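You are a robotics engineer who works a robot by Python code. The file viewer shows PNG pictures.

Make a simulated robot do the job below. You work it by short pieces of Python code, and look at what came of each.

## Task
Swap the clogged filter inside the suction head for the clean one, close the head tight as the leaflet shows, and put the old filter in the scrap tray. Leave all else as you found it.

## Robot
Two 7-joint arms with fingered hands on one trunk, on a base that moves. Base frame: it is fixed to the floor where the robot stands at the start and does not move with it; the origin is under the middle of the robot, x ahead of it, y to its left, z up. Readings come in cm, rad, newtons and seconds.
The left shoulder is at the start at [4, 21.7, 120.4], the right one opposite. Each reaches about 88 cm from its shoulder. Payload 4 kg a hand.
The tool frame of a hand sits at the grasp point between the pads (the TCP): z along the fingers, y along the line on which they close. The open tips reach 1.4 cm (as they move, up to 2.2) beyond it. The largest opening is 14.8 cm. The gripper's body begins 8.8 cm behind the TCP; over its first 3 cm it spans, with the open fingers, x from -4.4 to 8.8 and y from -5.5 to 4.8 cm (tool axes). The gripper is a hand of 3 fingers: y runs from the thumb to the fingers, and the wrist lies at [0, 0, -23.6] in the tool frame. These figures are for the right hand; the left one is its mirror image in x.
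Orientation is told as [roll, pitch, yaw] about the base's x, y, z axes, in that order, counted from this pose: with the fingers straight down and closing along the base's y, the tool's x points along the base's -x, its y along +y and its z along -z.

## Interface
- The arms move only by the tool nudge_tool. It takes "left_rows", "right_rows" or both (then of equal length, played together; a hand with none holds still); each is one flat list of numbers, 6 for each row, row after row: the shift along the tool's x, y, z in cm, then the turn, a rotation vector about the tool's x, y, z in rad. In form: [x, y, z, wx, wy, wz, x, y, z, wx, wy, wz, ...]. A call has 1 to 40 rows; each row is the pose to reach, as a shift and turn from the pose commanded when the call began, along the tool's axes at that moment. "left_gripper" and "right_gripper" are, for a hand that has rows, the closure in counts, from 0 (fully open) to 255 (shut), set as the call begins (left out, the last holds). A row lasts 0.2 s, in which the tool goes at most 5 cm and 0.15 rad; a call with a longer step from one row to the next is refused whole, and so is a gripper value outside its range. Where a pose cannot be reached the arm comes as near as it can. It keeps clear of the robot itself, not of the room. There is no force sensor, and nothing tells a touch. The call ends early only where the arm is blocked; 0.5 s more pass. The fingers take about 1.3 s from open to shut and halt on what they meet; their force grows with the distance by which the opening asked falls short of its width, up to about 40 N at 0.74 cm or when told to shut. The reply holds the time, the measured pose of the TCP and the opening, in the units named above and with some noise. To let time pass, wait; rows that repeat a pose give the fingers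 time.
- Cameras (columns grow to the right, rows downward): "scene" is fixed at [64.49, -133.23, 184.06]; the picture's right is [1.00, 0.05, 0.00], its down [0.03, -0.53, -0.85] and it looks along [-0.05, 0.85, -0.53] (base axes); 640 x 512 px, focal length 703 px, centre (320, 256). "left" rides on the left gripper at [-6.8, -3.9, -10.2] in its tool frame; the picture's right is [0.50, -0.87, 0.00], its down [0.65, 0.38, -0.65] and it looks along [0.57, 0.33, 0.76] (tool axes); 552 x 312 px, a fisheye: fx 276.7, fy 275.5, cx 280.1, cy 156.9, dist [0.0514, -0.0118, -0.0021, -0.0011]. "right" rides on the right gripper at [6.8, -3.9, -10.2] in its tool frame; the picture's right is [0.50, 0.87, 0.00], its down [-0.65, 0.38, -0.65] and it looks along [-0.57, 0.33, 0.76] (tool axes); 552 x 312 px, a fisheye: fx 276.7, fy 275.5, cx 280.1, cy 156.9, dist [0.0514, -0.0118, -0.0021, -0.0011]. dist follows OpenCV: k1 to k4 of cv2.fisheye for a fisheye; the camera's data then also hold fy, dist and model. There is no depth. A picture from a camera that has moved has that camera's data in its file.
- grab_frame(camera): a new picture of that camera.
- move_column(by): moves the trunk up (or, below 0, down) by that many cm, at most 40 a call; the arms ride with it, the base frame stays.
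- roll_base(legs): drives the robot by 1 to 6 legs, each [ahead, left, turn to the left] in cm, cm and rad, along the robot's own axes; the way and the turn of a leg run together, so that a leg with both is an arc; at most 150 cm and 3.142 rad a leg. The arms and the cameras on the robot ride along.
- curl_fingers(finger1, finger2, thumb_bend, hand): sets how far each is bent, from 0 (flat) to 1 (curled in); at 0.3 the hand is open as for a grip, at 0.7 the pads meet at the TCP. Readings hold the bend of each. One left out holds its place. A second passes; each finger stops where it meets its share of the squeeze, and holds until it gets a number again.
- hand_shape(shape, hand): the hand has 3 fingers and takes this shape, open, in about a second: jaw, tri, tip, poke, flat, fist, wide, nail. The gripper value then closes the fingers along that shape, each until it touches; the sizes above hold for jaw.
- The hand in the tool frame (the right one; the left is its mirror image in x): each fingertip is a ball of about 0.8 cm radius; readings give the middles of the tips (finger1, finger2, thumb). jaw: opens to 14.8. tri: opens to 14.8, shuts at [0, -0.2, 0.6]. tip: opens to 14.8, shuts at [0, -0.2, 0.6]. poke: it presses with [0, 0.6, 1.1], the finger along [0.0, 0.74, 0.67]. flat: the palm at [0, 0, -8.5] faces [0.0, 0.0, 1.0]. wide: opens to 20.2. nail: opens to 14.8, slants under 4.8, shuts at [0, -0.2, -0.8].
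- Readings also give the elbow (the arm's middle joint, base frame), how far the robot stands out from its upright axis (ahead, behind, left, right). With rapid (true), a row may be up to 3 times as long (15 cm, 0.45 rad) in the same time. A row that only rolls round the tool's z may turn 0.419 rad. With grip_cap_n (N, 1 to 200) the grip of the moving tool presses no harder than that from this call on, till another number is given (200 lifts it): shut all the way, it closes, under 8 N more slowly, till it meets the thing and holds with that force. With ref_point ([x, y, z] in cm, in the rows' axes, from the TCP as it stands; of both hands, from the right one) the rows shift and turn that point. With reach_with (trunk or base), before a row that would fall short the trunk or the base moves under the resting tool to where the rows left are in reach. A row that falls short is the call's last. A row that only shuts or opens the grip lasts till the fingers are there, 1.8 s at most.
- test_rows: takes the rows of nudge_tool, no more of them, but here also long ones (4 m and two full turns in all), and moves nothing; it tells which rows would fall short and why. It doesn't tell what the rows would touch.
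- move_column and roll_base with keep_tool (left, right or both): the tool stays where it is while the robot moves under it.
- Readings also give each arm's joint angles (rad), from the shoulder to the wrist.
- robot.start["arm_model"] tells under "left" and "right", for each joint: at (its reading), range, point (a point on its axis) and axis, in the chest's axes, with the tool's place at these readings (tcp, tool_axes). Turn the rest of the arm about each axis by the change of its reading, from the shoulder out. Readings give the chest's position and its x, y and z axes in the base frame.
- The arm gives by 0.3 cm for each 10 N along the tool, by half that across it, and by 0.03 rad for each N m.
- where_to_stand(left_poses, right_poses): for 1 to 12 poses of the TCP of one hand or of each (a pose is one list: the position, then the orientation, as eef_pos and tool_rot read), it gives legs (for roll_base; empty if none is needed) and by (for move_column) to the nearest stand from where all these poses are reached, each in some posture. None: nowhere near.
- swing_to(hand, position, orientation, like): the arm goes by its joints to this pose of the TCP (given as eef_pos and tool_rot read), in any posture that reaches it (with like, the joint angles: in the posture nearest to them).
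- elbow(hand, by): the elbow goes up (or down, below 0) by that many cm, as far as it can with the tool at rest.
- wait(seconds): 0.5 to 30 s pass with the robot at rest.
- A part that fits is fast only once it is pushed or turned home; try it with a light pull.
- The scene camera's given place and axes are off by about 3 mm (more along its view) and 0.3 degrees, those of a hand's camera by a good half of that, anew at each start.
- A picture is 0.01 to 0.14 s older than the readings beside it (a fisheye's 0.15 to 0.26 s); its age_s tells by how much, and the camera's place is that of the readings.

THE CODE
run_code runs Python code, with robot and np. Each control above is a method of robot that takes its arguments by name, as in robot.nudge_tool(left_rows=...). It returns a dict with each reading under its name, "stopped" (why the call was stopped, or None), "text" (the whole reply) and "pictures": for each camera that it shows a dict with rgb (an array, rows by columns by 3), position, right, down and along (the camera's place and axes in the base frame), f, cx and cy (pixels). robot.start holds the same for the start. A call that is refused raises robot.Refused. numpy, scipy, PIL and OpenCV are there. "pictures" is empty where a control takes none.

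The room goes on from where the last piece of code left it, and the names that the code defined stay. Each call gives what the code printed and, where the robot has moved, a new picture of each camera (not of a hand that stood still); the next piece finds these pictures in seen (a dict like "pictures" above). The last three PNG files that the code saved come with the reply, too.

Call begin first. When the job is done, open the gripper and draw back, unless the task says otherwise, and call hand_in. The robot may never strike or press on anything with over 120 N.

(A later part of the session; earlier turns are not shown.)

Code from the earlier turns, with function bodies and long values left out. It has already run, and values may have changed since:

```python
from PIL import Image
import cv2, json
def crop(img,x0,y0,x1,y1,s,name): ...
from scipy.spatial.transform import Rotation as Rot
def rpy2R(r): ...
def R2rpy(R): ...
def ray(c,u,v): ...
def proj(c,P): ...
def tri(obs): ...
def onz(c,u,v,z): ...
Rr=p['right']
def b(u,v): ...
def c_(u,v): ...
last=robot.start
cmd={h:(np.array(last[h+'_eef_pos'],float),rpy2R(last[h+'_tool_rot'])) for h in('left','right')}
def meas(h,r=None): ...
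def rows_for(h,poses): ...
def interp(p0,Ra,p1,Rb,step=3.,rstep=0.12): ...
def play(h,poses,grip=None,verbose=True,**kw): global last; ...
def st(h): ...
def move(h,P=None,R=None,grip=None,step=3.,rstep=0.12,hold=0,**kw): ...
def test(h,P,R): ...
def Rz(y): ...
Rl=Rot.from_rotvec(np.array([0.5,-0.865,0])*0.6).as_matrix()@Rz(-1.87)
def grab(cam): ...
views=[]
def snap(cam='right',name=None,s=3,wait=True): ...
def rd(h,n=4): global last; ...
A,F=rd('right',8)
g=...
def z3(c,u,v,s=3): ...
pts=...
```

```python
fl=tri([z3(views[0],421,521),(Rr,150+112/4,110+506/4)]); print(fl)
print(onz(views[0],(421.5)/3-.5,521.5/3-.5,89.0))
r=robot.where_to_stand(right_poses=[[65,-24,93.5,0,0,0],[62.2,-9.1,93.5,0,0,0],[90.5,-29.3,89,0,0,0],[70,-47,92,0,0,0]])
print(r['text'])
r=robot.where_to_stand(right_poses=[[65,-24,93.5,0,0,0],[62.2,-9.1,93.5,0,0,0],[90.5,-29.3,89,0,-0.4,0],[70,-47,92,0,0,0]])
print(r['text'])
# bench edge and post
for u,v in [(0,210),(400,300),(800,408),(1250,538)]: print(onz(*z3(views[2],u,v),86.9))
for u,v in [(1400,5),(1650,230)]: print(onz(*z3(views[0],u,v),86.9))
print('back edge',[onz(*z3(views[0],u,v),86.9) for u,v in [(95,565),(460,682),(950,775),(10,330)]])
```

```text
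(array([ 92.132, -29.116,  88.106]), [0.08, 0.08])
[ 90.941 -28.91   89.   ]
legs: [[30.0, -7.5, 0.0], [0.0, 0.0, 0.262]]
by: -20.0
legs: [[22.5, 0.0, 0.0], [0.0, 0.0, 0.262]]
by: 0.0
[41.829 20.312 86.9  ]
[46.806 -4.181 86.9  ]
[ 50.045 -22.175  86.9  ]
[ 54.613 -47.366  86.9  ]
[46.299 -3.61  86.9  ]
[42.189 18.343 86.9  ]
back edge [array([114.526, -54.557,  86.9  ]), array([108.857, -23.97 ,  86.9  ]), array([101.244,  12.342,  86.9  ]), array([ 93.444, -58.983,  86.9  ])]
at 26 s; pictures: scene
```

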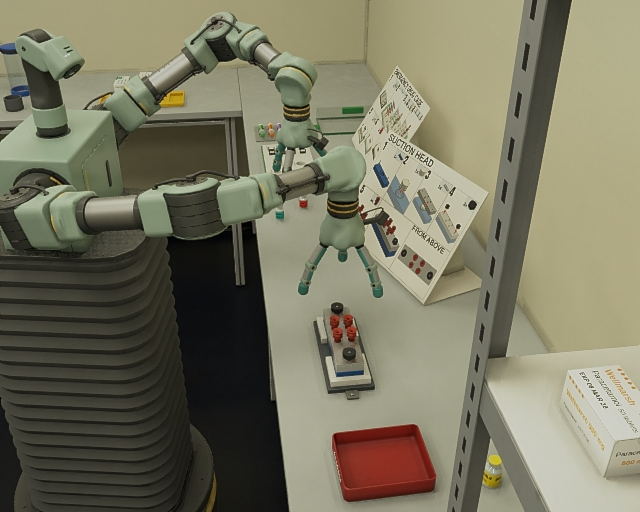

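```python
sc=grab('scene')
def draw(c,lines,name,s=2,box=None):
    im=cv2.resize(c['rgb'],None,fx=s,fy=s,interpolation=cv2.INTER_CUBIC).copy()
    for L,col in lines:
        uv=(proj(c,np.array(L))+.5)*s-.5
        if len(uv)==1: cv2.drawMarker(im,tuple(int(round(x)) for x in uv[0]),col,cv2.MARKER_CROSS,10,1)
        else: cv2.polylines(im,[np.round(uv*16).astype(np.int32)],False,col,1,cv2.LINE_AA,4)
    if box: im=im[box[1]*s:box[3]*s,box[0]*s:box[2]*s]
    Image.fromarray(im).save(name)
def circ(C,r,n=40): return [np.array(C,float)+r*np.array([np.cos(a),np.sin(a),0]) for a in np.linspace(0,2*np.pi,n)]
draw(sc,[(circ([0,0,104],20),(255,0,0)),(circ([0,0,87],20),(255,255,0)),(circ([0,0,20],27.6),(0,255,255)),(circ([0,0,30],20),(0,255,0)),([[54.6,-47.4,86.9],[41.8,20.3,86.9]],(255,0,255))],'a.png')
```

```text
at 26 s; pictures: a.png
```

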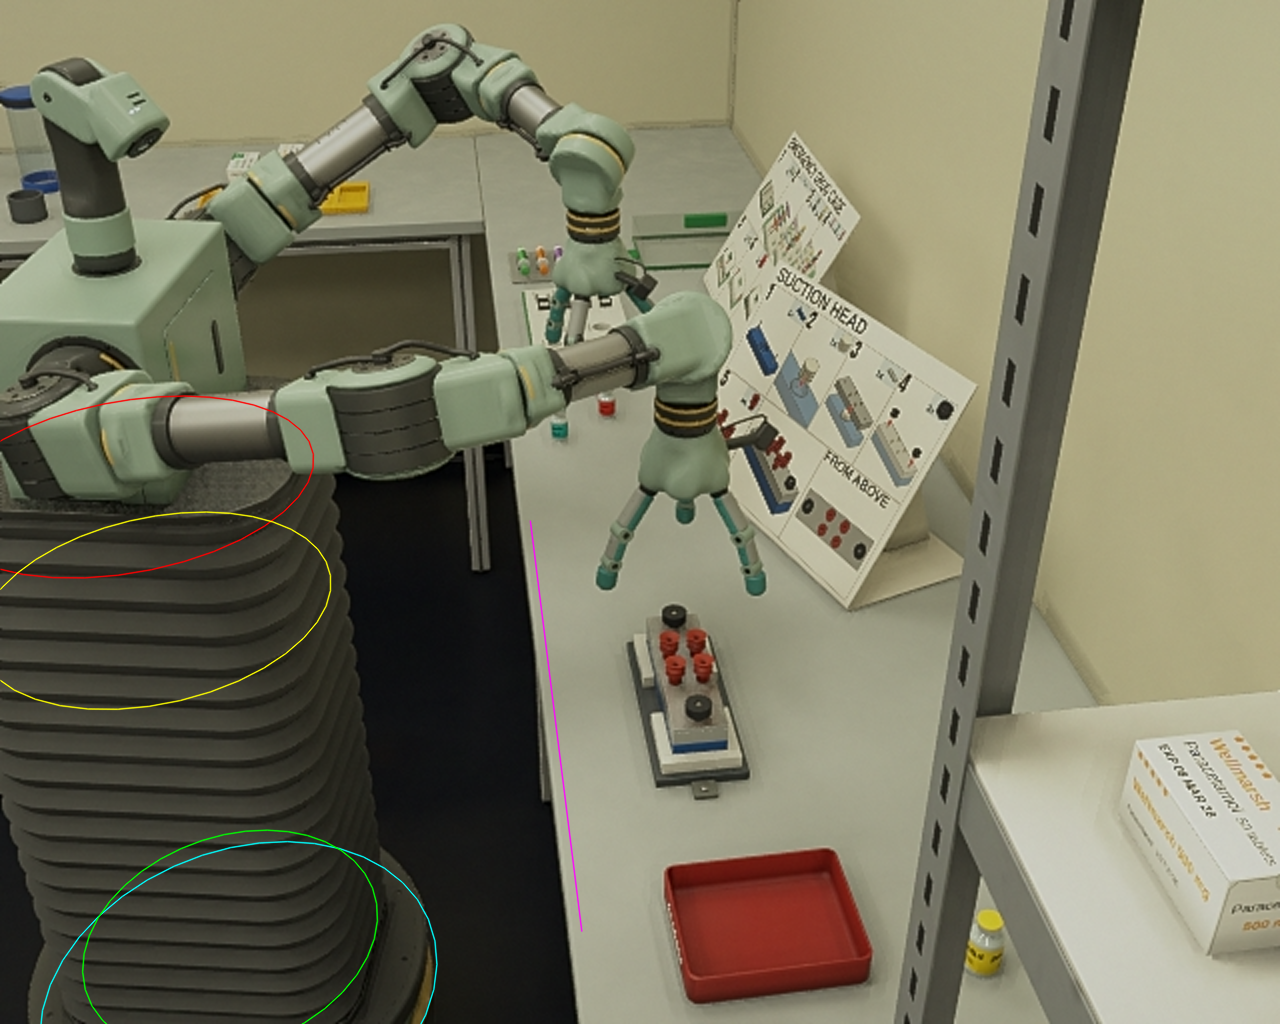

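```python
move('right',[62,-20,108],Rz(1.5))
r=robot.roll_base(legs=[[14.7,-2.3,0.0],[0,0,0.187]],keep_tool='both'); last=r; print(r['text'])
```

```text
right t 29.0 pos [ 61.85 -19.92 108.22] rpy [0.001, -0.003, 1.501] err [-0.15  0.08  0.22] [0.003 0.001 0.001] gap 14.78 q [1.817, 0.431, -1.669, 1.079, -2.075, 2.066, 0.021]
time_s: 34.3
left_eef_pos: [51.86, 15.78, 111.83]
left_tool_rot: [0.001, -0.003, -0.301]
left_finger_gap: 14.77
left_shape: jaw
left_bend: [0.3, 0.3, 0.3]
left_fingertips: [[-7.16, 4.13, 0.71], [7.1, 4.07, 0.58], [0.0, -8.24, 0.62]]
left_joint angles: [2.279, 0.511, -1.965, 2.032, -1.487, 1.567, -1.189]
left_elbow: [37.68, 39.49, 141.31]
right_eef_pos: [61.64, -20.09, 108.07]
right_tool_rot: [-0.001, 0.002, 1.496]
right_finger_gap: 14.78
right_shape: jaw
right_bend: [0.3, 0.3, 0.3]
right_fingertips: [[7.08, 4.14, 0.5], [-7.07, 4.17, 0.61], [0.03, -8.14, 0.57]]
right_joint angles: [1.813, 0.925, -1.504, 2.005, -2.084, 2.164, 0.609]
right_elbow: [50.91, -45.45, 126.48]
trunk travel left (down, up): [-37.5, 13.1]
robot x, y, heading: [14.38, -2.34, 0.186]
stands out: [52.0, 27.6, 44.1, 55.8]
chest position: [15.22, -2.27, 120.38]
chest axes: [[0.9834, 0.1814, -0.0041], [-0.1814, 0.9834, 0.0007], [0.0042, 0.0, 1.0]]
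at 34 s; pictures: scene, right
```

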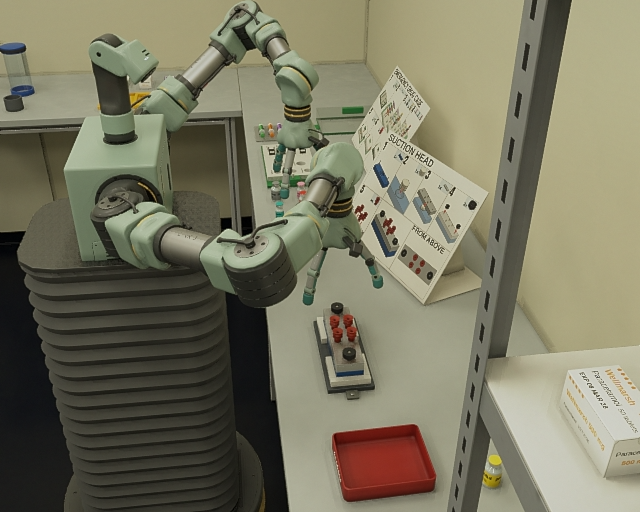

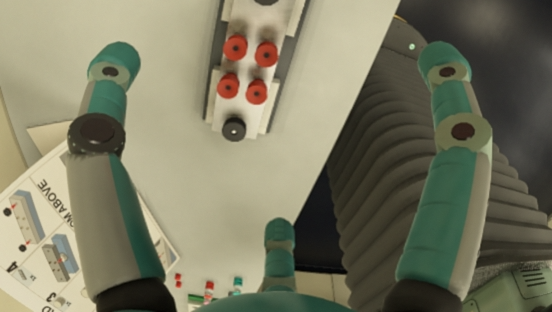

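```python
r=robot.hand_shape(shape='tri',hand='right'); last=r
for gcount in [0,100,150,170,185,200,215,230,255]:
    move('right',grip=gcount,hold=2,verbose=False)
    F=np.array(last['right_fingertips'])
    print(gcount,last['right_finger_gap'],last['right_bend'],F.tolist(),np.hypot(F[:,0],F[:,1]), last['right_eef_pos'],last['right_tool_rot'])
move('right',grip=180,hold=2)
g=snap('right','a.png')
```

```text
0 14.78 [0.3, 0.3, 0.3] [[7.08, 4.14, 0.5], [-7.07, 4.17, 0.61], [0.03, -8.14, 0.57]] [8.202 8.208 8.14 ] [61.65, -20.1, 108.07] [-0.001, 0.002, 1.496]
100 8.9 [0.46, 0.46, 0.46] [[4.48, 2.67, 0.62], [-4.48, 2.81, 0.65], [-0.07, -5.28, 0.67]] [5.215 5.288 5.28 ] [61.81, -20.02, 108.09] [-0.001, 0.002, 1.496]
150 6.05 [0.54, 0.54, 0.54] [[3.42, 1.9, 0.58], [-3.23, 2.0, 0.56], [0.0, -3.79, 0.62]] [3.912 3.799 3.79 ] [61.81, -20.02, 108.09] [-0.001, 0.002, 1.496]
170 5.04 [0.57, 0.57, 0.56] [[2.76, 1.63, 0.57], [-2.76, 1.63, 0.61], [-0.07, -3.24, 0.63]] [3.205 3.205 3.241] [61.81, -20.02, 108.09] [-0.001, 0.002, 1.496]
185 4.0 [0.59, 0.59, 0.59] [[2.42, 1.42, 0.63], [-2.44, 1.33, 0.59], [0.03, -2.88, 0.58]] [2.806 2.779 2.88 ] [61.81, -20.02, 108.09] [-0.001, 0.002, 1.496]
200 3.21 [0.62, 0.62, 0.61] [[2.03, 1.07, 0.54], [-1.99, 1.1, 0.61], [-0.03, -2.23, 0.48]] [2.295 2.274 2.23 ] [61.81, -20.02, 108.09] [-0.001, 0.002, 1.496]
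215 2.15 [0.64, 0.64, 0.64] [[1.72, 0.89, 0.6], [-1.69, 0.91, 0.6], [-0.01, -1.98, 0.57]] [1.937 1.919 1.98 ] [61.81, -20.02, 108.09] [-0.001, 0.002, 1.496]
230 1.45 [0.66, 0.66, 0.66] [[1.31, 0.66, 0.59], [-1.32, 0.7, 0.58], [0.02, -1.52, 0.6]] [1.467 1.494 1.52 ] [61.81, -20.02, 108.09] [-0.001, 0.002, 1.496]
255 0.0 [0.71, 0.71, 0.7] [[0.5, 0.38, 0.63], [-0.46, 0.38, 0.63], [0.01, -0.41, 0.54]] [0.628 0.597 0.41 ] [61.81, -20.02, 108.09] [-0.001, 0.002, 1.496]
right t 49.3 pos [ 61.81 -20.02 108.09] rpy [-0.001, 0.002, 1.496] err [-0.19 -0.02  0.09] [-0.002 -0.001 -0.004] gap 4.45 q [1.813, 0.922, -1.506, 2.002, -2.086, 2.164, 0.607]
at 50 s; pictures: scene, right, a.png
```

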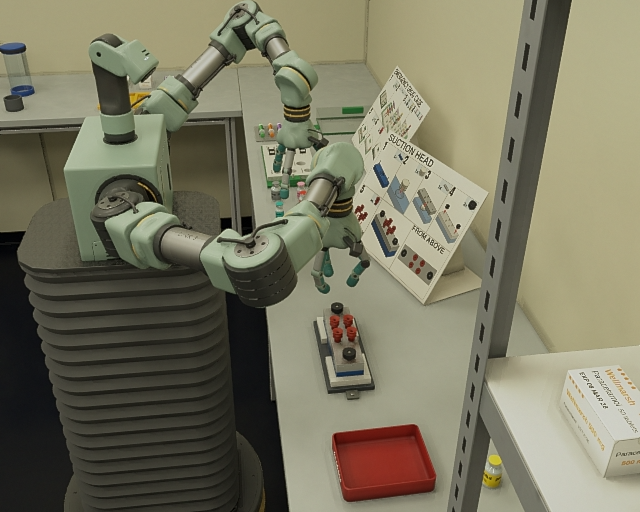

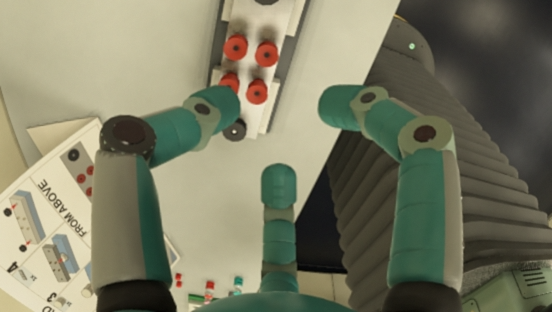

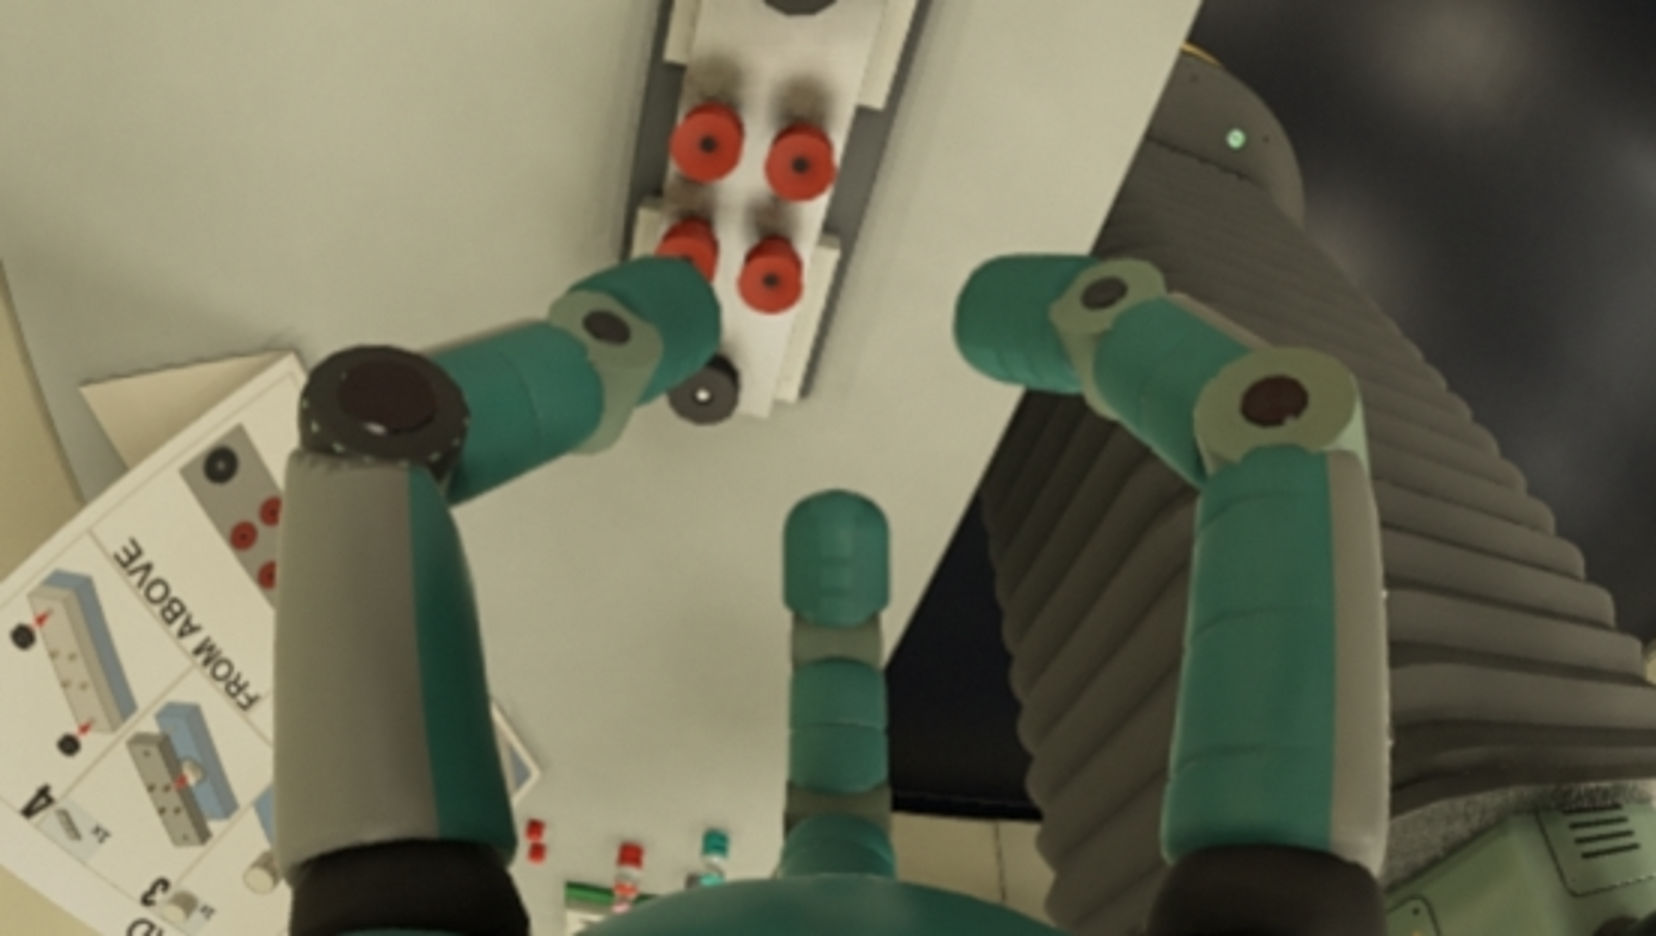

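```python
def snapfull(h='right'):
    global last
    last=robot.wait(seconds=0.5); g=dict(grab(h)); g['tcp']=meas(h); g['cmd']=(cmd[h][0].copy(),cmd[h][1].copy()); g['F']=np.array(last[h+'_fingertips']); return g
cal=[]
move('right',[65.1,-24.0,104],grip=0)
def turn(h,y0,y1,P=None,z1=None,rstep=0.3,grip=None,**kw):
    n=max(1,int(np.ceil(abs(y1-y0)/rstep))); p0=cmd[h][0].copy() if P is None else np.array(P,float)
    ps=[]
    for i in range(1,n+1):
        q=p0.copy()
        if z1 is not None: q[2]=p0[2]+(z1-p0[2])*i/n
        ps.append((q,Rz(y0+(y1-y0)*i/n)))
    return play(h,ps,grip,**kw)
turn('right',1.5,-0.6)
move('right',[65.1,-24.0,98.5])
y=-0.6
for y1 in [-0.6,0.3,1.2,2.1,3.0,3.9,4.8]:
    if y1!=y: turn('right',y,y1); y=y1
    cal.append(snapfull())
ims=[c['rgb'] for c in cal]+[np.zeros_like(cal[0]['rgb'])]
Image.fromarray(np.vstack([np.hstack(ims[i:i+2]) for i in range(0,8,2)])).save('a.png')
```

```text
right t 51.1 pos [ 64.97 -24.15 104.1 ] rpy [-0.001, 0.002, 1.496] err [-0.13 -0.15  0.1 ] [-0.002 -0.001 -0.004] gap 14.69 q [1.747, 0.997, -1.562, 1.915, -2.133, 2.077, 0.48]
right t 53.2 pos [ 64.89 -23.98 104.11] rpy [0.006, 0.002, -0.605] err [-0.21  0.02  0.11] [ 0.006 -0.002 -0.005] gap 14.75 q [1.51, 0.977, -1.232, 1.923, -2.374, 2.34, 2.44]
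right t 54.3 pos [ 64.84 -23.98  98.79] rpy [0.005, 0.003, -0.601] err [-0.26  0.02  0.29] [ 0.006 -0.    -0.001] gap 14.75 q [1.367, 0.983, -1.215, 1.943, -2.403, 2.224, 2.498]
right t 55.9 pos [ 64.91 -23.87  98.56] rpy [0.001, 0.003, 0.296] err [-0.19  0.13  0.06] [ 0.     0.003 -0.004] gap 14.75 q [1.475, 0.998, -1.372, 1.941, -2.297, 2.1, 1.677]
right t 57.5 pos [ 64.89 -24.03  98.71] rpy [0.004, 0.0, 1.196] err [-0.21 -0.03  0.21] [ 0.001  0.004 -0.004] gap 14.75 q [1.574, 1.007, -1.504, 1.943, -2.208, 1.998, 0.833]
right t 59.4 pos [ 64.91 -24.05  98.73] rpy [-0.001, -0.004, 2.1] err [-0.19 -0.05  0.23] [ 0.004  0.001 -0.   ] gap 14.75 q [1.662, 1.009, -1.623, 1.941, -2.135, 1.911, -0.03]
right t 60.9 pos [ 64.88 -24.04  98.68] rpy [-0.003, 0.0, 2.996] err [-0.22 -0.04  0.18] [ 0.003 -0.    -0.004] gap 14.75 q [1.738, 1.005, -1.73, 1.943, -2.073, 1.836, -0.894]
right t 62.5 pos [ 64.91 -24.01  98.57] rpy [-0.002, 0.002, -2.384] err [-0.19 -0.01  0.07] [ 0.003 -0.    -0.001] gap 14.75 q [1.81, 0.995, -1.831, 1.943, -2.023, 1.768, -1.768]
right t 64.1 pos [ 64.87 -24.01  98.53] rpy [0.001, 0.003, -1.489] err [-0.23 -0.01  0.03] [ 0.003 -0.001 -0.006] gap 14.75 q [1.871, 0.986, -1.918, 1.943, -1.97, 1.703, -2.642]
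at 65 s; pictures: scene, right, a.png
```

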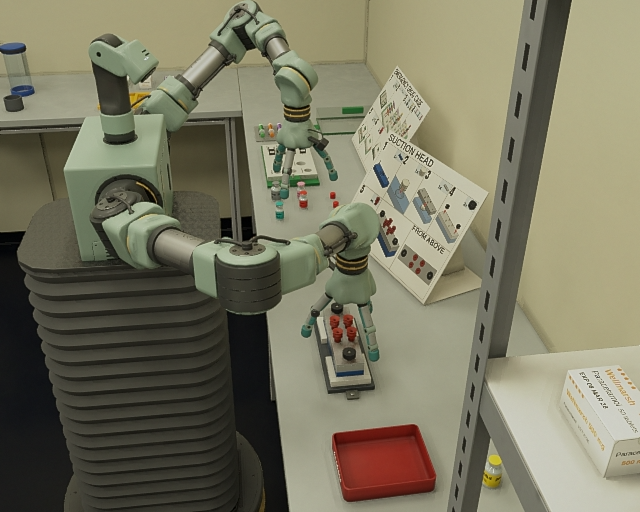

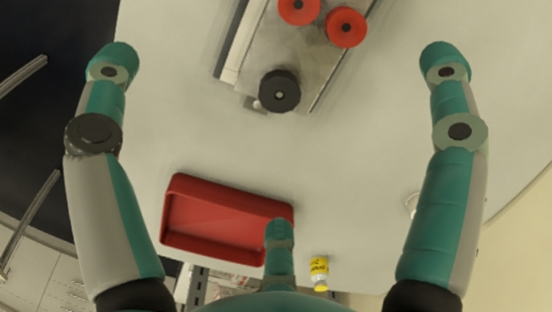

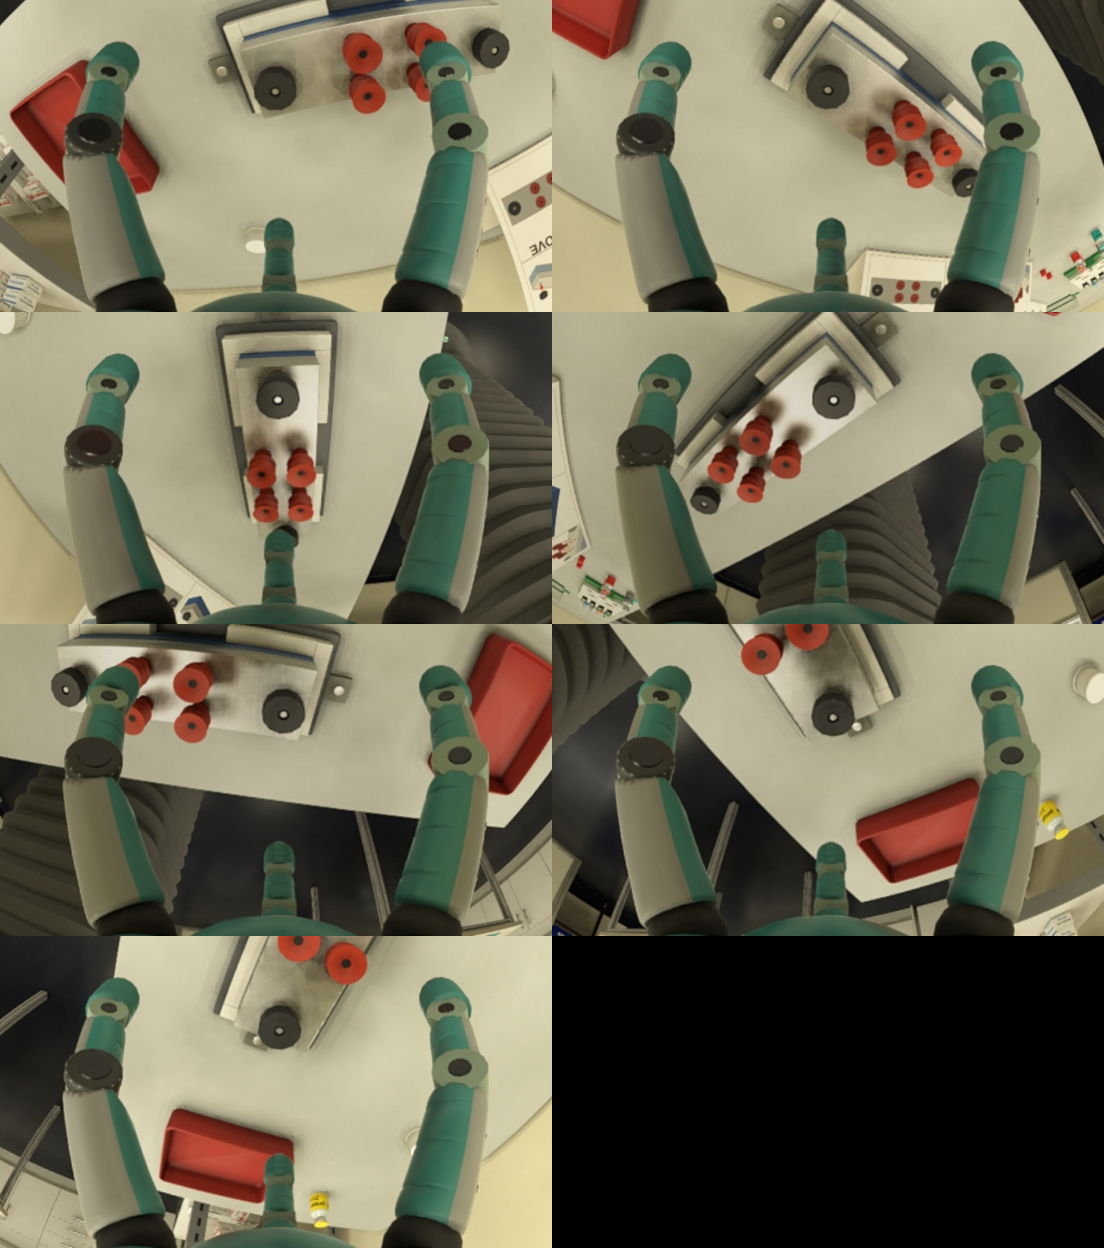

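```python
from scipy.optimize import least_squares
PT={'studR':[65.0,-24.0,93.66],'studL':[62.21,-9.14,93.75],'cRn':[62.59,-18.81,94.43],'cRf':[65.34,-18.28,94.43],'cLn':[61.83,-14.82,94.44],'cLf':[64.59,-14.28,94.4]}
def blob(c,uv,kind,dist):
    img=c['rgb'].astype(float); r=0.22/dist*277
    ch=img.mean(2) if kind=='s' else -img[...,0]
    f=cv2.GaussianBlur(ch,(0,0),r*0.55)-cv2.GaussianBlur(ch,(0,0),r*1.1)
    u,v=np.round(uv).astype(int); w=7
    if u<w+2 or v<w+2 or u>549-w or v>309-w: return None
    sub=f[v-w:v+w+1,u-w:u+w+1]; j,i=np.unravel_index(sub.argmax(),sub.shape); U,V=u-w+i,v-w+j
    du=0.5*(f[V,U-1]-f[V,U+1])/(f[V,U-1]-2*f[V,U]+f[V,U+1]); dv=0.5*(f[V-1,U]-f[V+1,U])/(f[V-1,U]-2*f[V,U]+f[V+1,U])
    ring=np.mean([img[int(round(np.clip(V+2*r*np.sin(a),0,311))),int(round(np.clip(U+2*r*np.cos(a),0,551)))] for a in np.linspace(0,6.28,12)],0)
    ok=(ring.max()<110 and abs(ring[1]-ring[0])<15) if kind=='s' else ring[0]>ring[1]*2
    return (U+du,V+dv) if ok and f[V,U]>4 and 0<i<2*w and 0<j<2*w else None
def camwith(c,x):
    M=np.array([c['right'],c['down'],c['along']]).T
    U,_,Vt=np.linalg.svd(M); M=U@Vt
    d=dict(c); d['position']=np.array(c['position'])+M@x[:3]; M2=M@Rot.from_rotvec(x[3:6]).as_matrix()
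    d['right'],d['down'],d['along']=M2.T; return d
# more views, other heights
turn('right',4.8,3.3); move('right',[62.4,-9.1,99]); cal.append(snapfull())
turn('right',3.3,1.3); cal.append(snapfull())
move('right',[63.5,-19,106]); cal.append(snapfull())
turn('right',1.3,-0.3); move('right',[60,-16.5,106]); cal.append(snapfull())
move('right',[65,-16.5,99]); cal.append(snapfull())
move('right',[62.4,-9.1,99]); cal.append(snapfull())
obs=[]
for i,c in enumerate(cal):
    for k,P in PT.items():
        b_=blob(c,proj(c,P),k[0],np.linalg.norm(np.array(P)-c['position']))
        if b_: obs.append((i,k,b_))
names=list(PT); print(len(obs))
def shiftcam(c,dp,dr):
    d=dict(c); R=Rot.from_rotvec(dr).as_matrix(); T=c['tcp'][0]
    d['position']=T+dp+R@(np.array(c['position'])-T)
    for k in('right','down','along'): d[k]=R@np.array(c[k])
    return d
def res(x):
    P=x[6:24].reshape(6,3); E=x[24:].reshape(-1,6); out=[]
    cs=[camwith(shiftcam(c,E[i,:3],E[i,3:]),x[:6]) for i,c in enumerate(cal)]
    for i,k,uv in obs: out+=list((proj(cs[i],P[names.index(k)])-uv)/0.4)
    return np.r_[out,x[:3]/0.2,x[3:6]/0.004,(E[:,:3]/0.05).ravel(),(E[:,3:]/0.002).ravel()]
x0=np.r_[np.zeros(6),np.array([PT[k] for k in names]).ravel(),np.zeros(6*len(cal))]
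s=least_squares(res,x0,loss='soft_l1'); x=s.x
print('cam',x[:3],x[3:6]*1000); print(dict(zip(names,x[6:24].reshape(6,3)))); print(x[24:].reshape(-1,6)); rr=res(x)[:2*len(obs)]*0.4; print(rr.std(),np.abs(rr).max())
```

```text
right t 66.1 pos [ 64.88 -24.03  98.56] rpy [-0.005, 0.0, -2.986] err [-0.22 -0.03  0.06] [ 0.005  0.001 -0.003] gap 14.75 q [1.763, 1.002, -1.772, 1.944, -2.053, 1.803, -1.18]
right t 68.0 pos [61.97 -9.16 98.97] rpy [-0.004, 0.002, -2.983] err [-0.43 -0.06 -0.03] [ 0.004 -0.001  0.   ] gap 14.75 q [1.703, 0.648, -1.677, 1.965, -2.056, 1.817, -0.808]
right t 70.5 pos [62.21 -9.01 99.09] rpy [0.005, -0.003, 1.289] err [-0.19  0.09  0.09] [ 0.004  0.004 -0.011] gap 14.75 q [1.517, 0.644, -1.415, 1.957, -2.281, 2.094, 1.058]
right t 72.5 pos [ 63.2  -19.06 106.1 ] rpy [0.005, -0.004, 1.294] err [-0.3  -0.06  0.1 ] [ 0.005  0.004 -0.006] gap 14.75 q [1.7, 0.887, -1.431, 1.957, -2.171, 2.187, 0.784]
right t 74.8 pos [ 63.47 -18.92 106.15] rpy [0.004, 0.003, -0.305] err [-0.03  0.08  0.15] [ 0.005  0.002 -0.005] gap 14.75 q [1.55, 0.855, -1.215, 1.953, -2.375, 2.417, 2.251]
right t 75.7 pos [ 59.6  -16.38 106.28] rpy [0.002, 0.002, -0.303] err [-0.4   0.12  0.28] [ 0.003  0.001 -0.003] gap 14.75 q [1.525, 0.815, -1.162, 2.086, -2.363, 2.457, 2.396]
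right t 77.4 pos [ 64.73 -16.65  99.37] rpy [0.002, 0.004, -0.303] err [-0.27 -0.15  0.37] [ 0.003  0.003 -0.003] gap 14.75 q [1.389, 0.798, -1.22, 1.929, -2.447, 2.288, 2.327]
right t 79.1 pos [62.12 -9.11 99.06] rpy [0.002, 0.002, -0.303] err [-0.28 -0.01  0.06] [ 0.003  0.001 -0.003] gap 14.75 q [1.386, 0.614, -1.227, 1.958, -2.491, 2.334, 2.503]
56
cam [ 0.081 -0.211 -0.146] [ 1.575  0.275 -0.73 ]
{'studR': array([ 65.021, -24.232,  93.018]), 'studL': array([62.101, -8.903, 92.988]), 'cRn': array([ 62.534, -18.903,  93.664]), 'cRf': array([ 65.384, -18.363,  93.663]), 'cLn': array([ 61.747, -14.78 ,  93.661]), 'cLf': array([ 64.593, -14.234,  93.662])}
[[-0.042  0.055  0.012  0.001  0.     0.   ]
 [-0.061 -0.009 -0.018  0.     0.     0.001]
 [ 0.038  0.004  0.001 -0.    -0.     0.   ]
 [-0.037  0.02   0.044  0.001  0.     0.001]
 [ 0.013 -0.041 -0.016 -0.001 -0.    -0.001]
 [ 0.067 -0.056  0.023 -0.    -0.    -0.   ]
 [-0.02   0.049 -0.034  0.     0.     0.   ]
 [-0.08   0.025 -0.029  0.     0.    -0.001]
 [ 0.027 -0.023 -0.014 -0.    -0.    -0.   ]
 [ 0.009  0.008  0.004  0.    -0.     0.   ]
 [-0.007 -0.103 -0.031 -0.001  0.    -0.   ]
 [ 0.055 -0.003  0.043  0.    -0.    -0.   ]
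 [ 0.017  0.025  0.023 -0.    -0.     0.   ]]
0.11665488602811781 0.3213061712612557
at 80 s; pictures: scene, right
```

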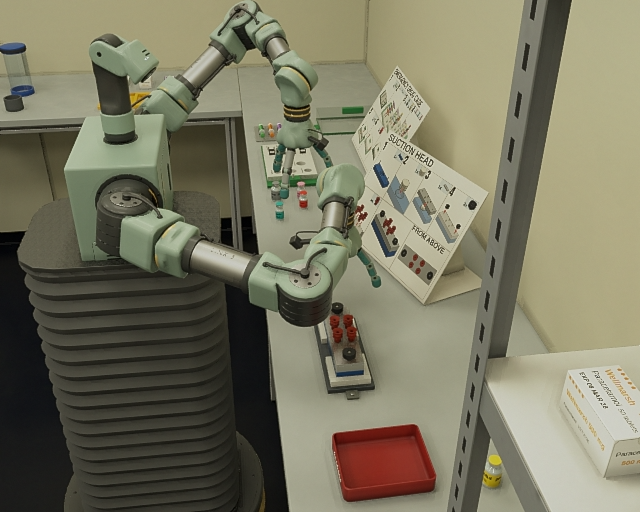

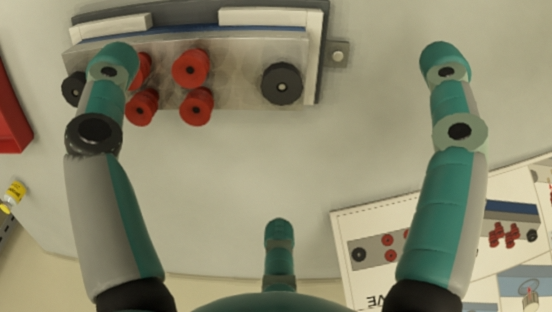

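```python
XC=x[:6].copy(); PT=dict(zip(names,x[6:24].reshape(6,3)))
def tiltR(yaw,t):
    # tilt so that the camera side goes down (t>0)
    R=Rz(yaw); cdir=R@np.array([0.867,-0.498,0]); ax=np.cross([0,0,1],cdir)
    return Rot.from_rotvec(ax*t).as_matrix()@R
def addobs(c):
    cal.append(c); i=len(cal)-1; cc=camwith(c,XC); n=0
    for k,P in PT.items():
        b_=blob(c,proj(cc,P),k[0],np.linalg.norm(np.array(P)-c['position']))
        if b_: obs.append((i,k,b_)); n+=1
    return n
move('right',[60,-17.2,100],tiltR(-0.33,0.5)); print(addobs(snapfull()))
move('right',[62,-24.6,97.5],tiltR(-0.33,0.75)); c1=snapfull(); 
move('right',[62,-17,101],tiltR(-0.33,0.0))
move('right',[64,-17,100],tiltR(-0.33,-0.45)); print(addobs(snapfull()))
move('right',[62,-17,101],tiltR(-0.33,0.0))
x0=np.r_[XC,np.array([PT[k] for k in names]).ravel(),np.zeros(6*len(cal))]
s=least_squares(res,x0,loss='soft_l1'); x=s.x
print('cam',x[:3],x[3:6]*1000); print(dict(zip(names,x[6:24].reshape(6,3)))); print(x[24:].reshape(-1,6)[-2:]); rr=res(x)[:2*len(obs)]*0.4; print(rr.std(),np.abs(rr).max())
Image.fromarray(cal[-2]['rgb']).resize((1656,936),Image.BICUBIC).save('a.png')
Image.fromarray(c1['rgb']).resize((1656,936),Image.BICUBIC).save('b.png')
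```

```text
right t 81.2 pos [ 59.93 -17.07 100.01] rpy [0.25, -0.405, -0.387] err [-0.07  0.13  0.01] [-0.004  0.027 -0.005] gap 14.75 q [1.274, 0.941, -1.164, 2.522, -2.806, 2.208, 2.749]
6
right t 82.2 pos [ 60.15 -17.26 100.  ] rpy [0.254, -0.41, -0.389] err [-1.85  7.34  2.5 ] [-0.05   0.267 -0.005] gap 14.75 q [1.267, 0.949, -1.161, 2.52, -2.81, 2.197, 2.744]
right t 85.4 pos [ 61.23  -9.23 102.96] rpy [-0.135, 0.233, -0.352] err [-0.77  7.77  1.96] [-0.049  0.264 -0.006] gap 14.75 q [1.503, 0.56, -1.288, 1.726, -2.306, 2.484, 2.347]
right t 87.1 pos [ 62.84  -9.36 101.56] rpy [-0.406, 0.61, -0.461] err [-1.16  7.64  1.56] [-0.046  0.264 -0.003] gap 14.75 q [1.616, 0.384, -1.705, 1.157, -2.056, 2.628, 1.85]
6
right t 88.9 pos [ 61.09  -9.24 102.99] rpy [-0.133, 0.231, -0.345] err [-0.91  7.76  1.99] [-0.049  0.261  0.   ] gap 14.75 q [1.571, 0.576, -1.389, 1.731, -2.164, 2.344, 2.428]
cam [ 0.078 -0.013 -0.381] [ 0.939  0.641 -0.915]
{'studR': array([ 65.019, -24.227,  93.331]), 'studL': array([62.09 , -8.916, 93.318]), 'cRn': array([ 62.529, -18.907,  93.998]), 'cRf': array([ 65.377, -18.366,  93.998]), 'cLn': array([ 61.74 , -14.785,  93.995]), 'cLf': array([ 64.584, -14.241,  93.999])}
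[[ 0.012 -0.012 -0.017 -0.    -0.     0.   ]
 [ 0.016  0.036  0.013 -0.    -0.    -0.001]]
0.9254134787613619 8.645042756356872
at 89 s; pictures: scene, right, a.png, b.png
```

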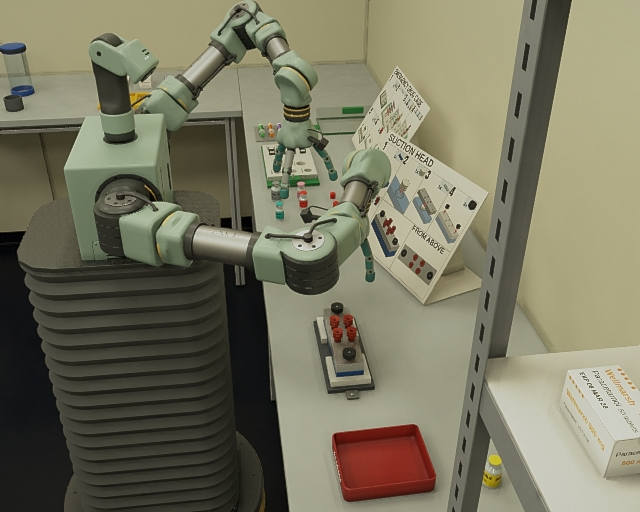

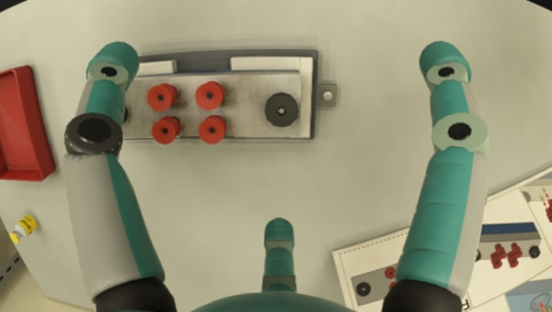

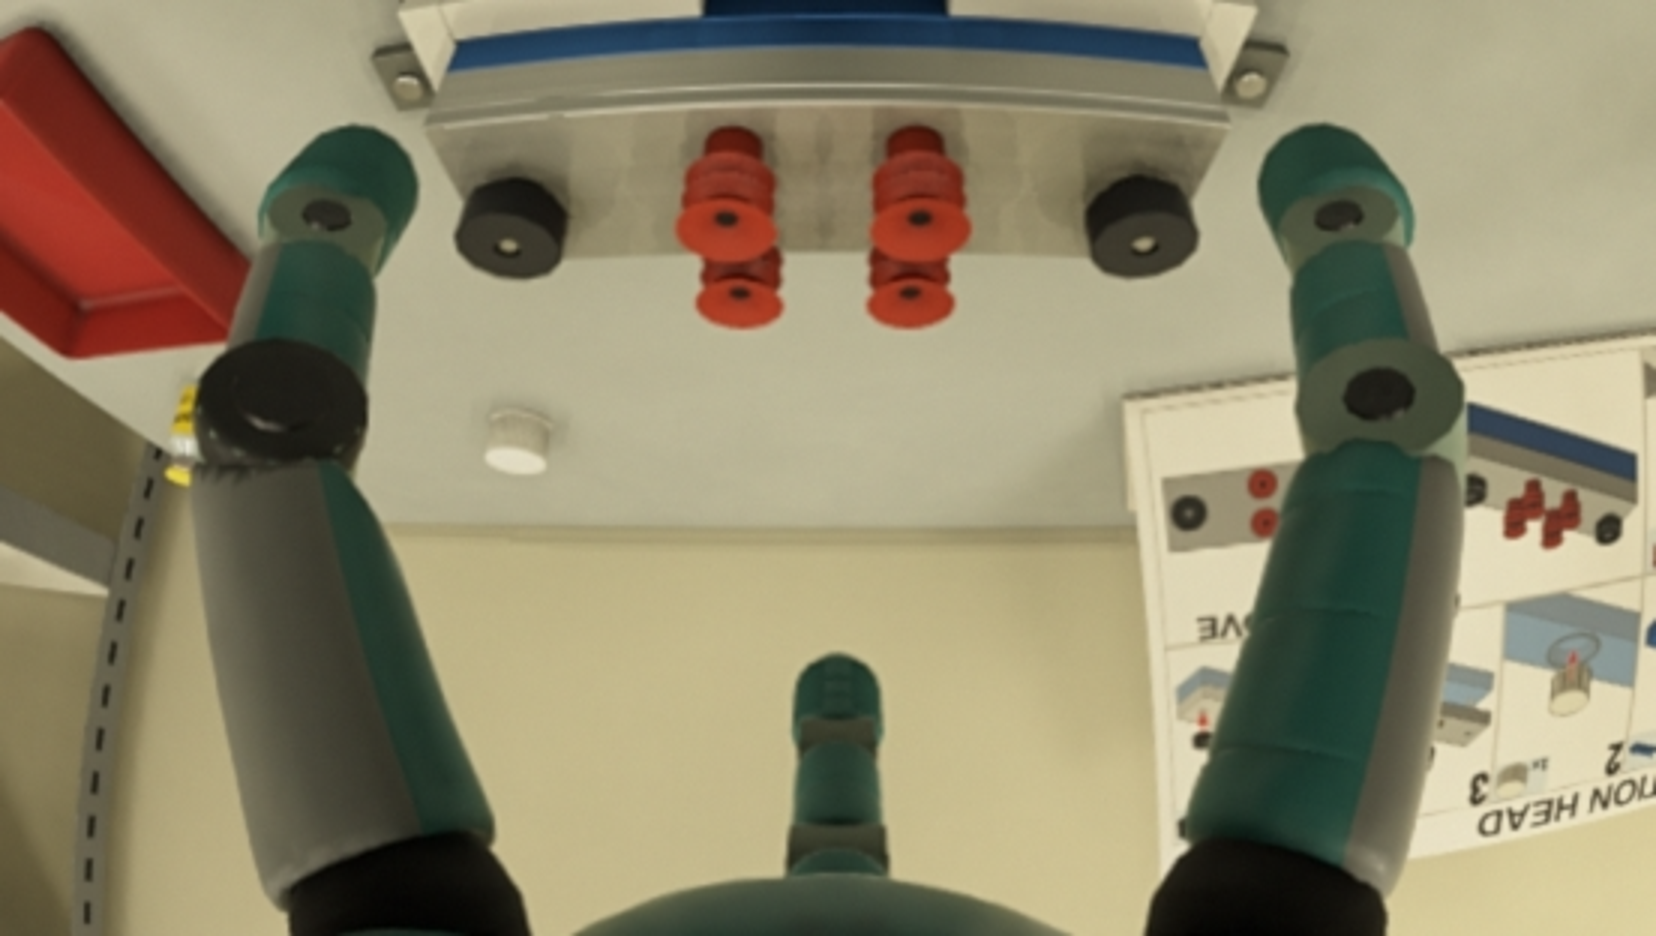

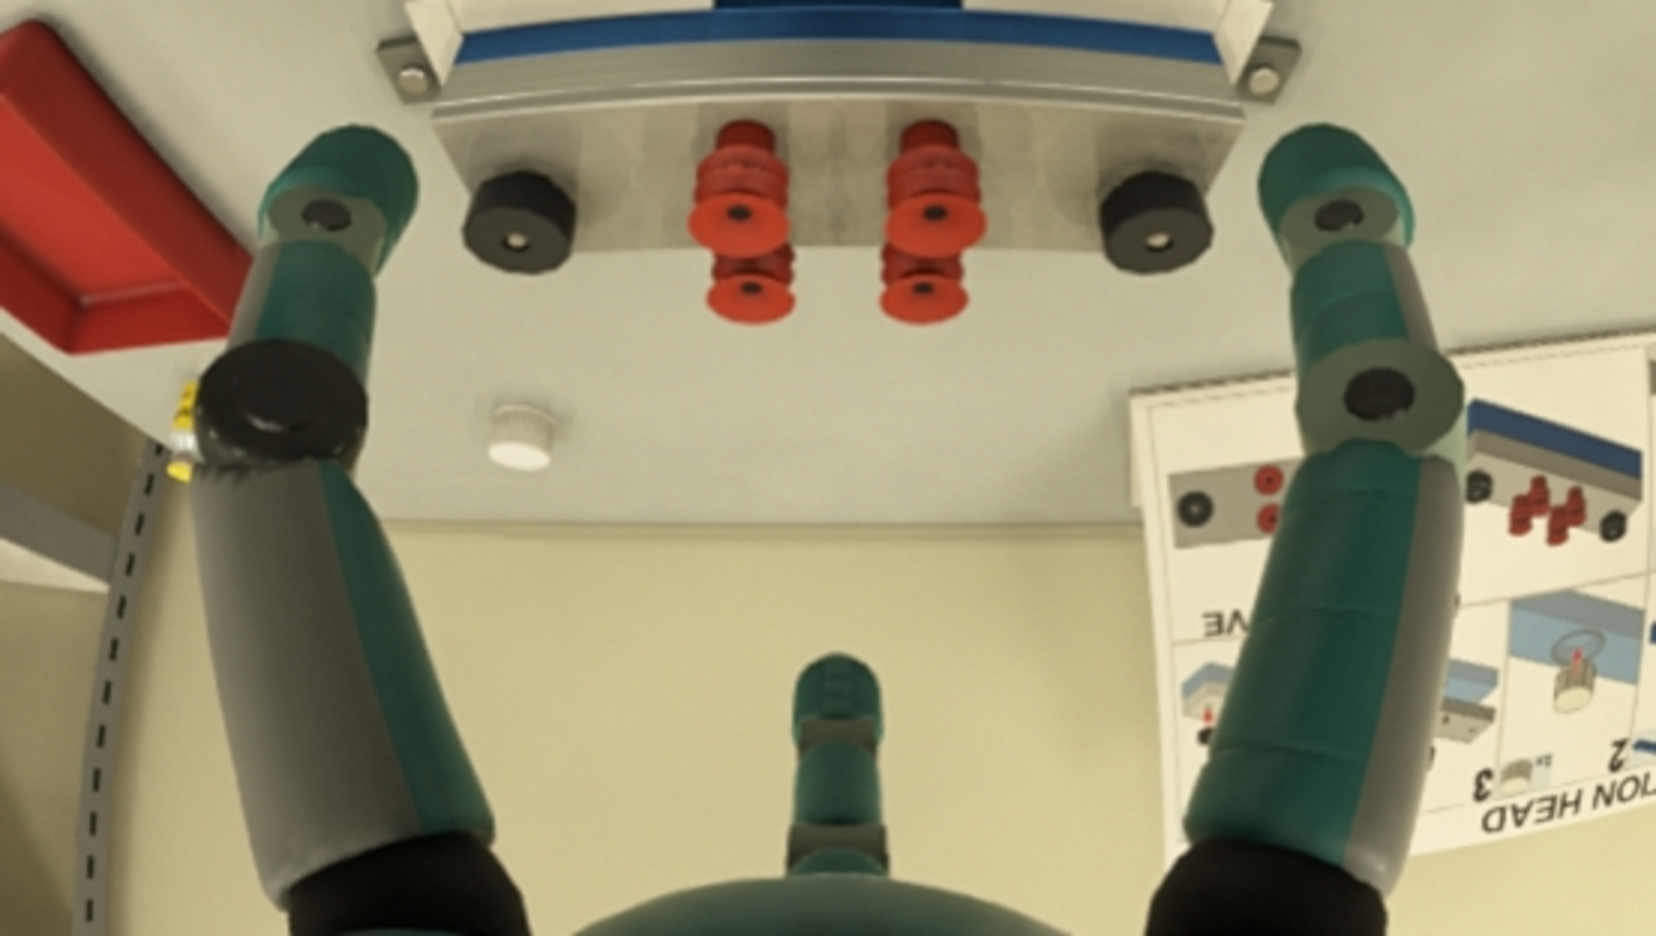

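```python
class Bad(Exception): pass
def play(h,poses,grip=None,verbose=True,tol=1.0,rtol=0.06,check=True,**kw):
    global last
    for i in range(0,len(poses),40):
        ch=poses[i:i+40]
        a={h+'_rows':rows_for(h,ch)}
        if check:
            t=robot.test_rows(**a)['text']
            if not t.startswith('every row'): raise Bad(t)
        if grip is not None and i==0: a[h+'_gripper']=int(grip)
        a.update(kw)
        r=robot.nudge_tool(**a); last=r
        cmd[h]=(np.array(ch[-1][0],float),ch[-1][1])
        P,R=meas(h); e=np.linalg.norm(P-cmd[h][0]); er=Rot.from_matrix(R@cmd[h][1].T).magnitude()
        extra=[l for l in r['text'].split('\n') if not l.startswith(('time_s','left_','right_','trunk tr','robot x','stands','chest','at '))]
        if extra: print('NOTE',extra)
        if r['stopped'] or e>tol or er>rtol:
            st(h); print('STOPPED',r['stopped']); raise Bad('deviation')
    if verbose: st(h)
    return r
cmd['right']=meas('right')
rr=res(x)[:2*len(obs)].reshape(-1,2)*0.4
obs=[o for o,e in zip(obs,rr) if np.abs(e).max()<1.0]
s=least_squares(res,x,loss='soft_l1'); x=s.x
print('cam',x[:3],x[3:6]*1000); print(dict(zip(names,x[6:24].reshape(6,3))));rr=res(x)[:2*len(obs)]*0.4; print(rr.std(),np.abs(rr).max())
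cov=np.linalg.inv(s.jac.T@s.jac); print(np.sqrt(np.diag(cov))[:12])
XC=x[:6].copy(); PT=dict(zip(names,x[6:24].reshape(6,3))); E=x[24:].reshape(-1,6)
calc=[camwith(shiftcam(c,E[i,:3],E[i,3:]),XC) for i,c in enumerate(cal)]
C0=(PT['studR']+PT['studL'])/2; T=(PT['studL']-PT['studR']); T[2]=0; LS=np.linalg.norm(T); T/=LS; N=np.array([T[1],-T[0],0]); HY=np.arctan2(N[1],N[0]); print(C0,T,N,LS,HY)
def W(n,t,z): return np.array([C0[0],C0[1],0])+n*N+t*T+np.array([0,0,z])
def H(P): d=np.asarray(P)-C0; return np.array([d@N,d@T,P[2]])
def zoom(c,P,half,s=8):
    u,v=np.round(proj(c,P)).astype(int); return (max(0,u-half),max(0,v-half),min(552,u+half),min(312,v+half))
Image.fromarray(calc[2]['rgb'][0:170,190:370]).resize((180*7,170*7),Image.BICUBIC).save('a.png')
Image.fromarray(calc[-2]['rgb'][0:120,110:280]).resize((170*8,120*8),Image.BICUBIC).save('b.png')
Image.fromarray(calc[0]['rgb'][0:130,190:400]).resize((210*7,130*7),Image.BICUBIC).save('c.png')
```

```text
cam [ 0.075 -0.007 -0.387] [ 1.001  0.885 -1.233]
{'studR': array([ 65.019, -24.23 ,  93.346]), 'studL': array([62.089, -8.914, 93.323]), 'cRn': array([ 62.532, -18.907,  94.004]), 'cRf': array([ 65.379, -18.365,  94.004]), 'cLn': array([ 61.741, -14.784,  94.   ]), 'cLf': array([ 64.585, -14.239,  94.003])}
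0.1191593222276173 0.3439314854609279
[0.041 0.066 0.071 0.002 0.002 0.002 0.026 0.027 0.077 0.033 0.032 0.077]
[ 63.554 -16.572  93.335] [-0.188  0.982  0.   ] [0.982 0.188 0.   ] 15.593190385487805 0.18900017507230787
at 89 s; pictures: a.png, b.png, c.png
```

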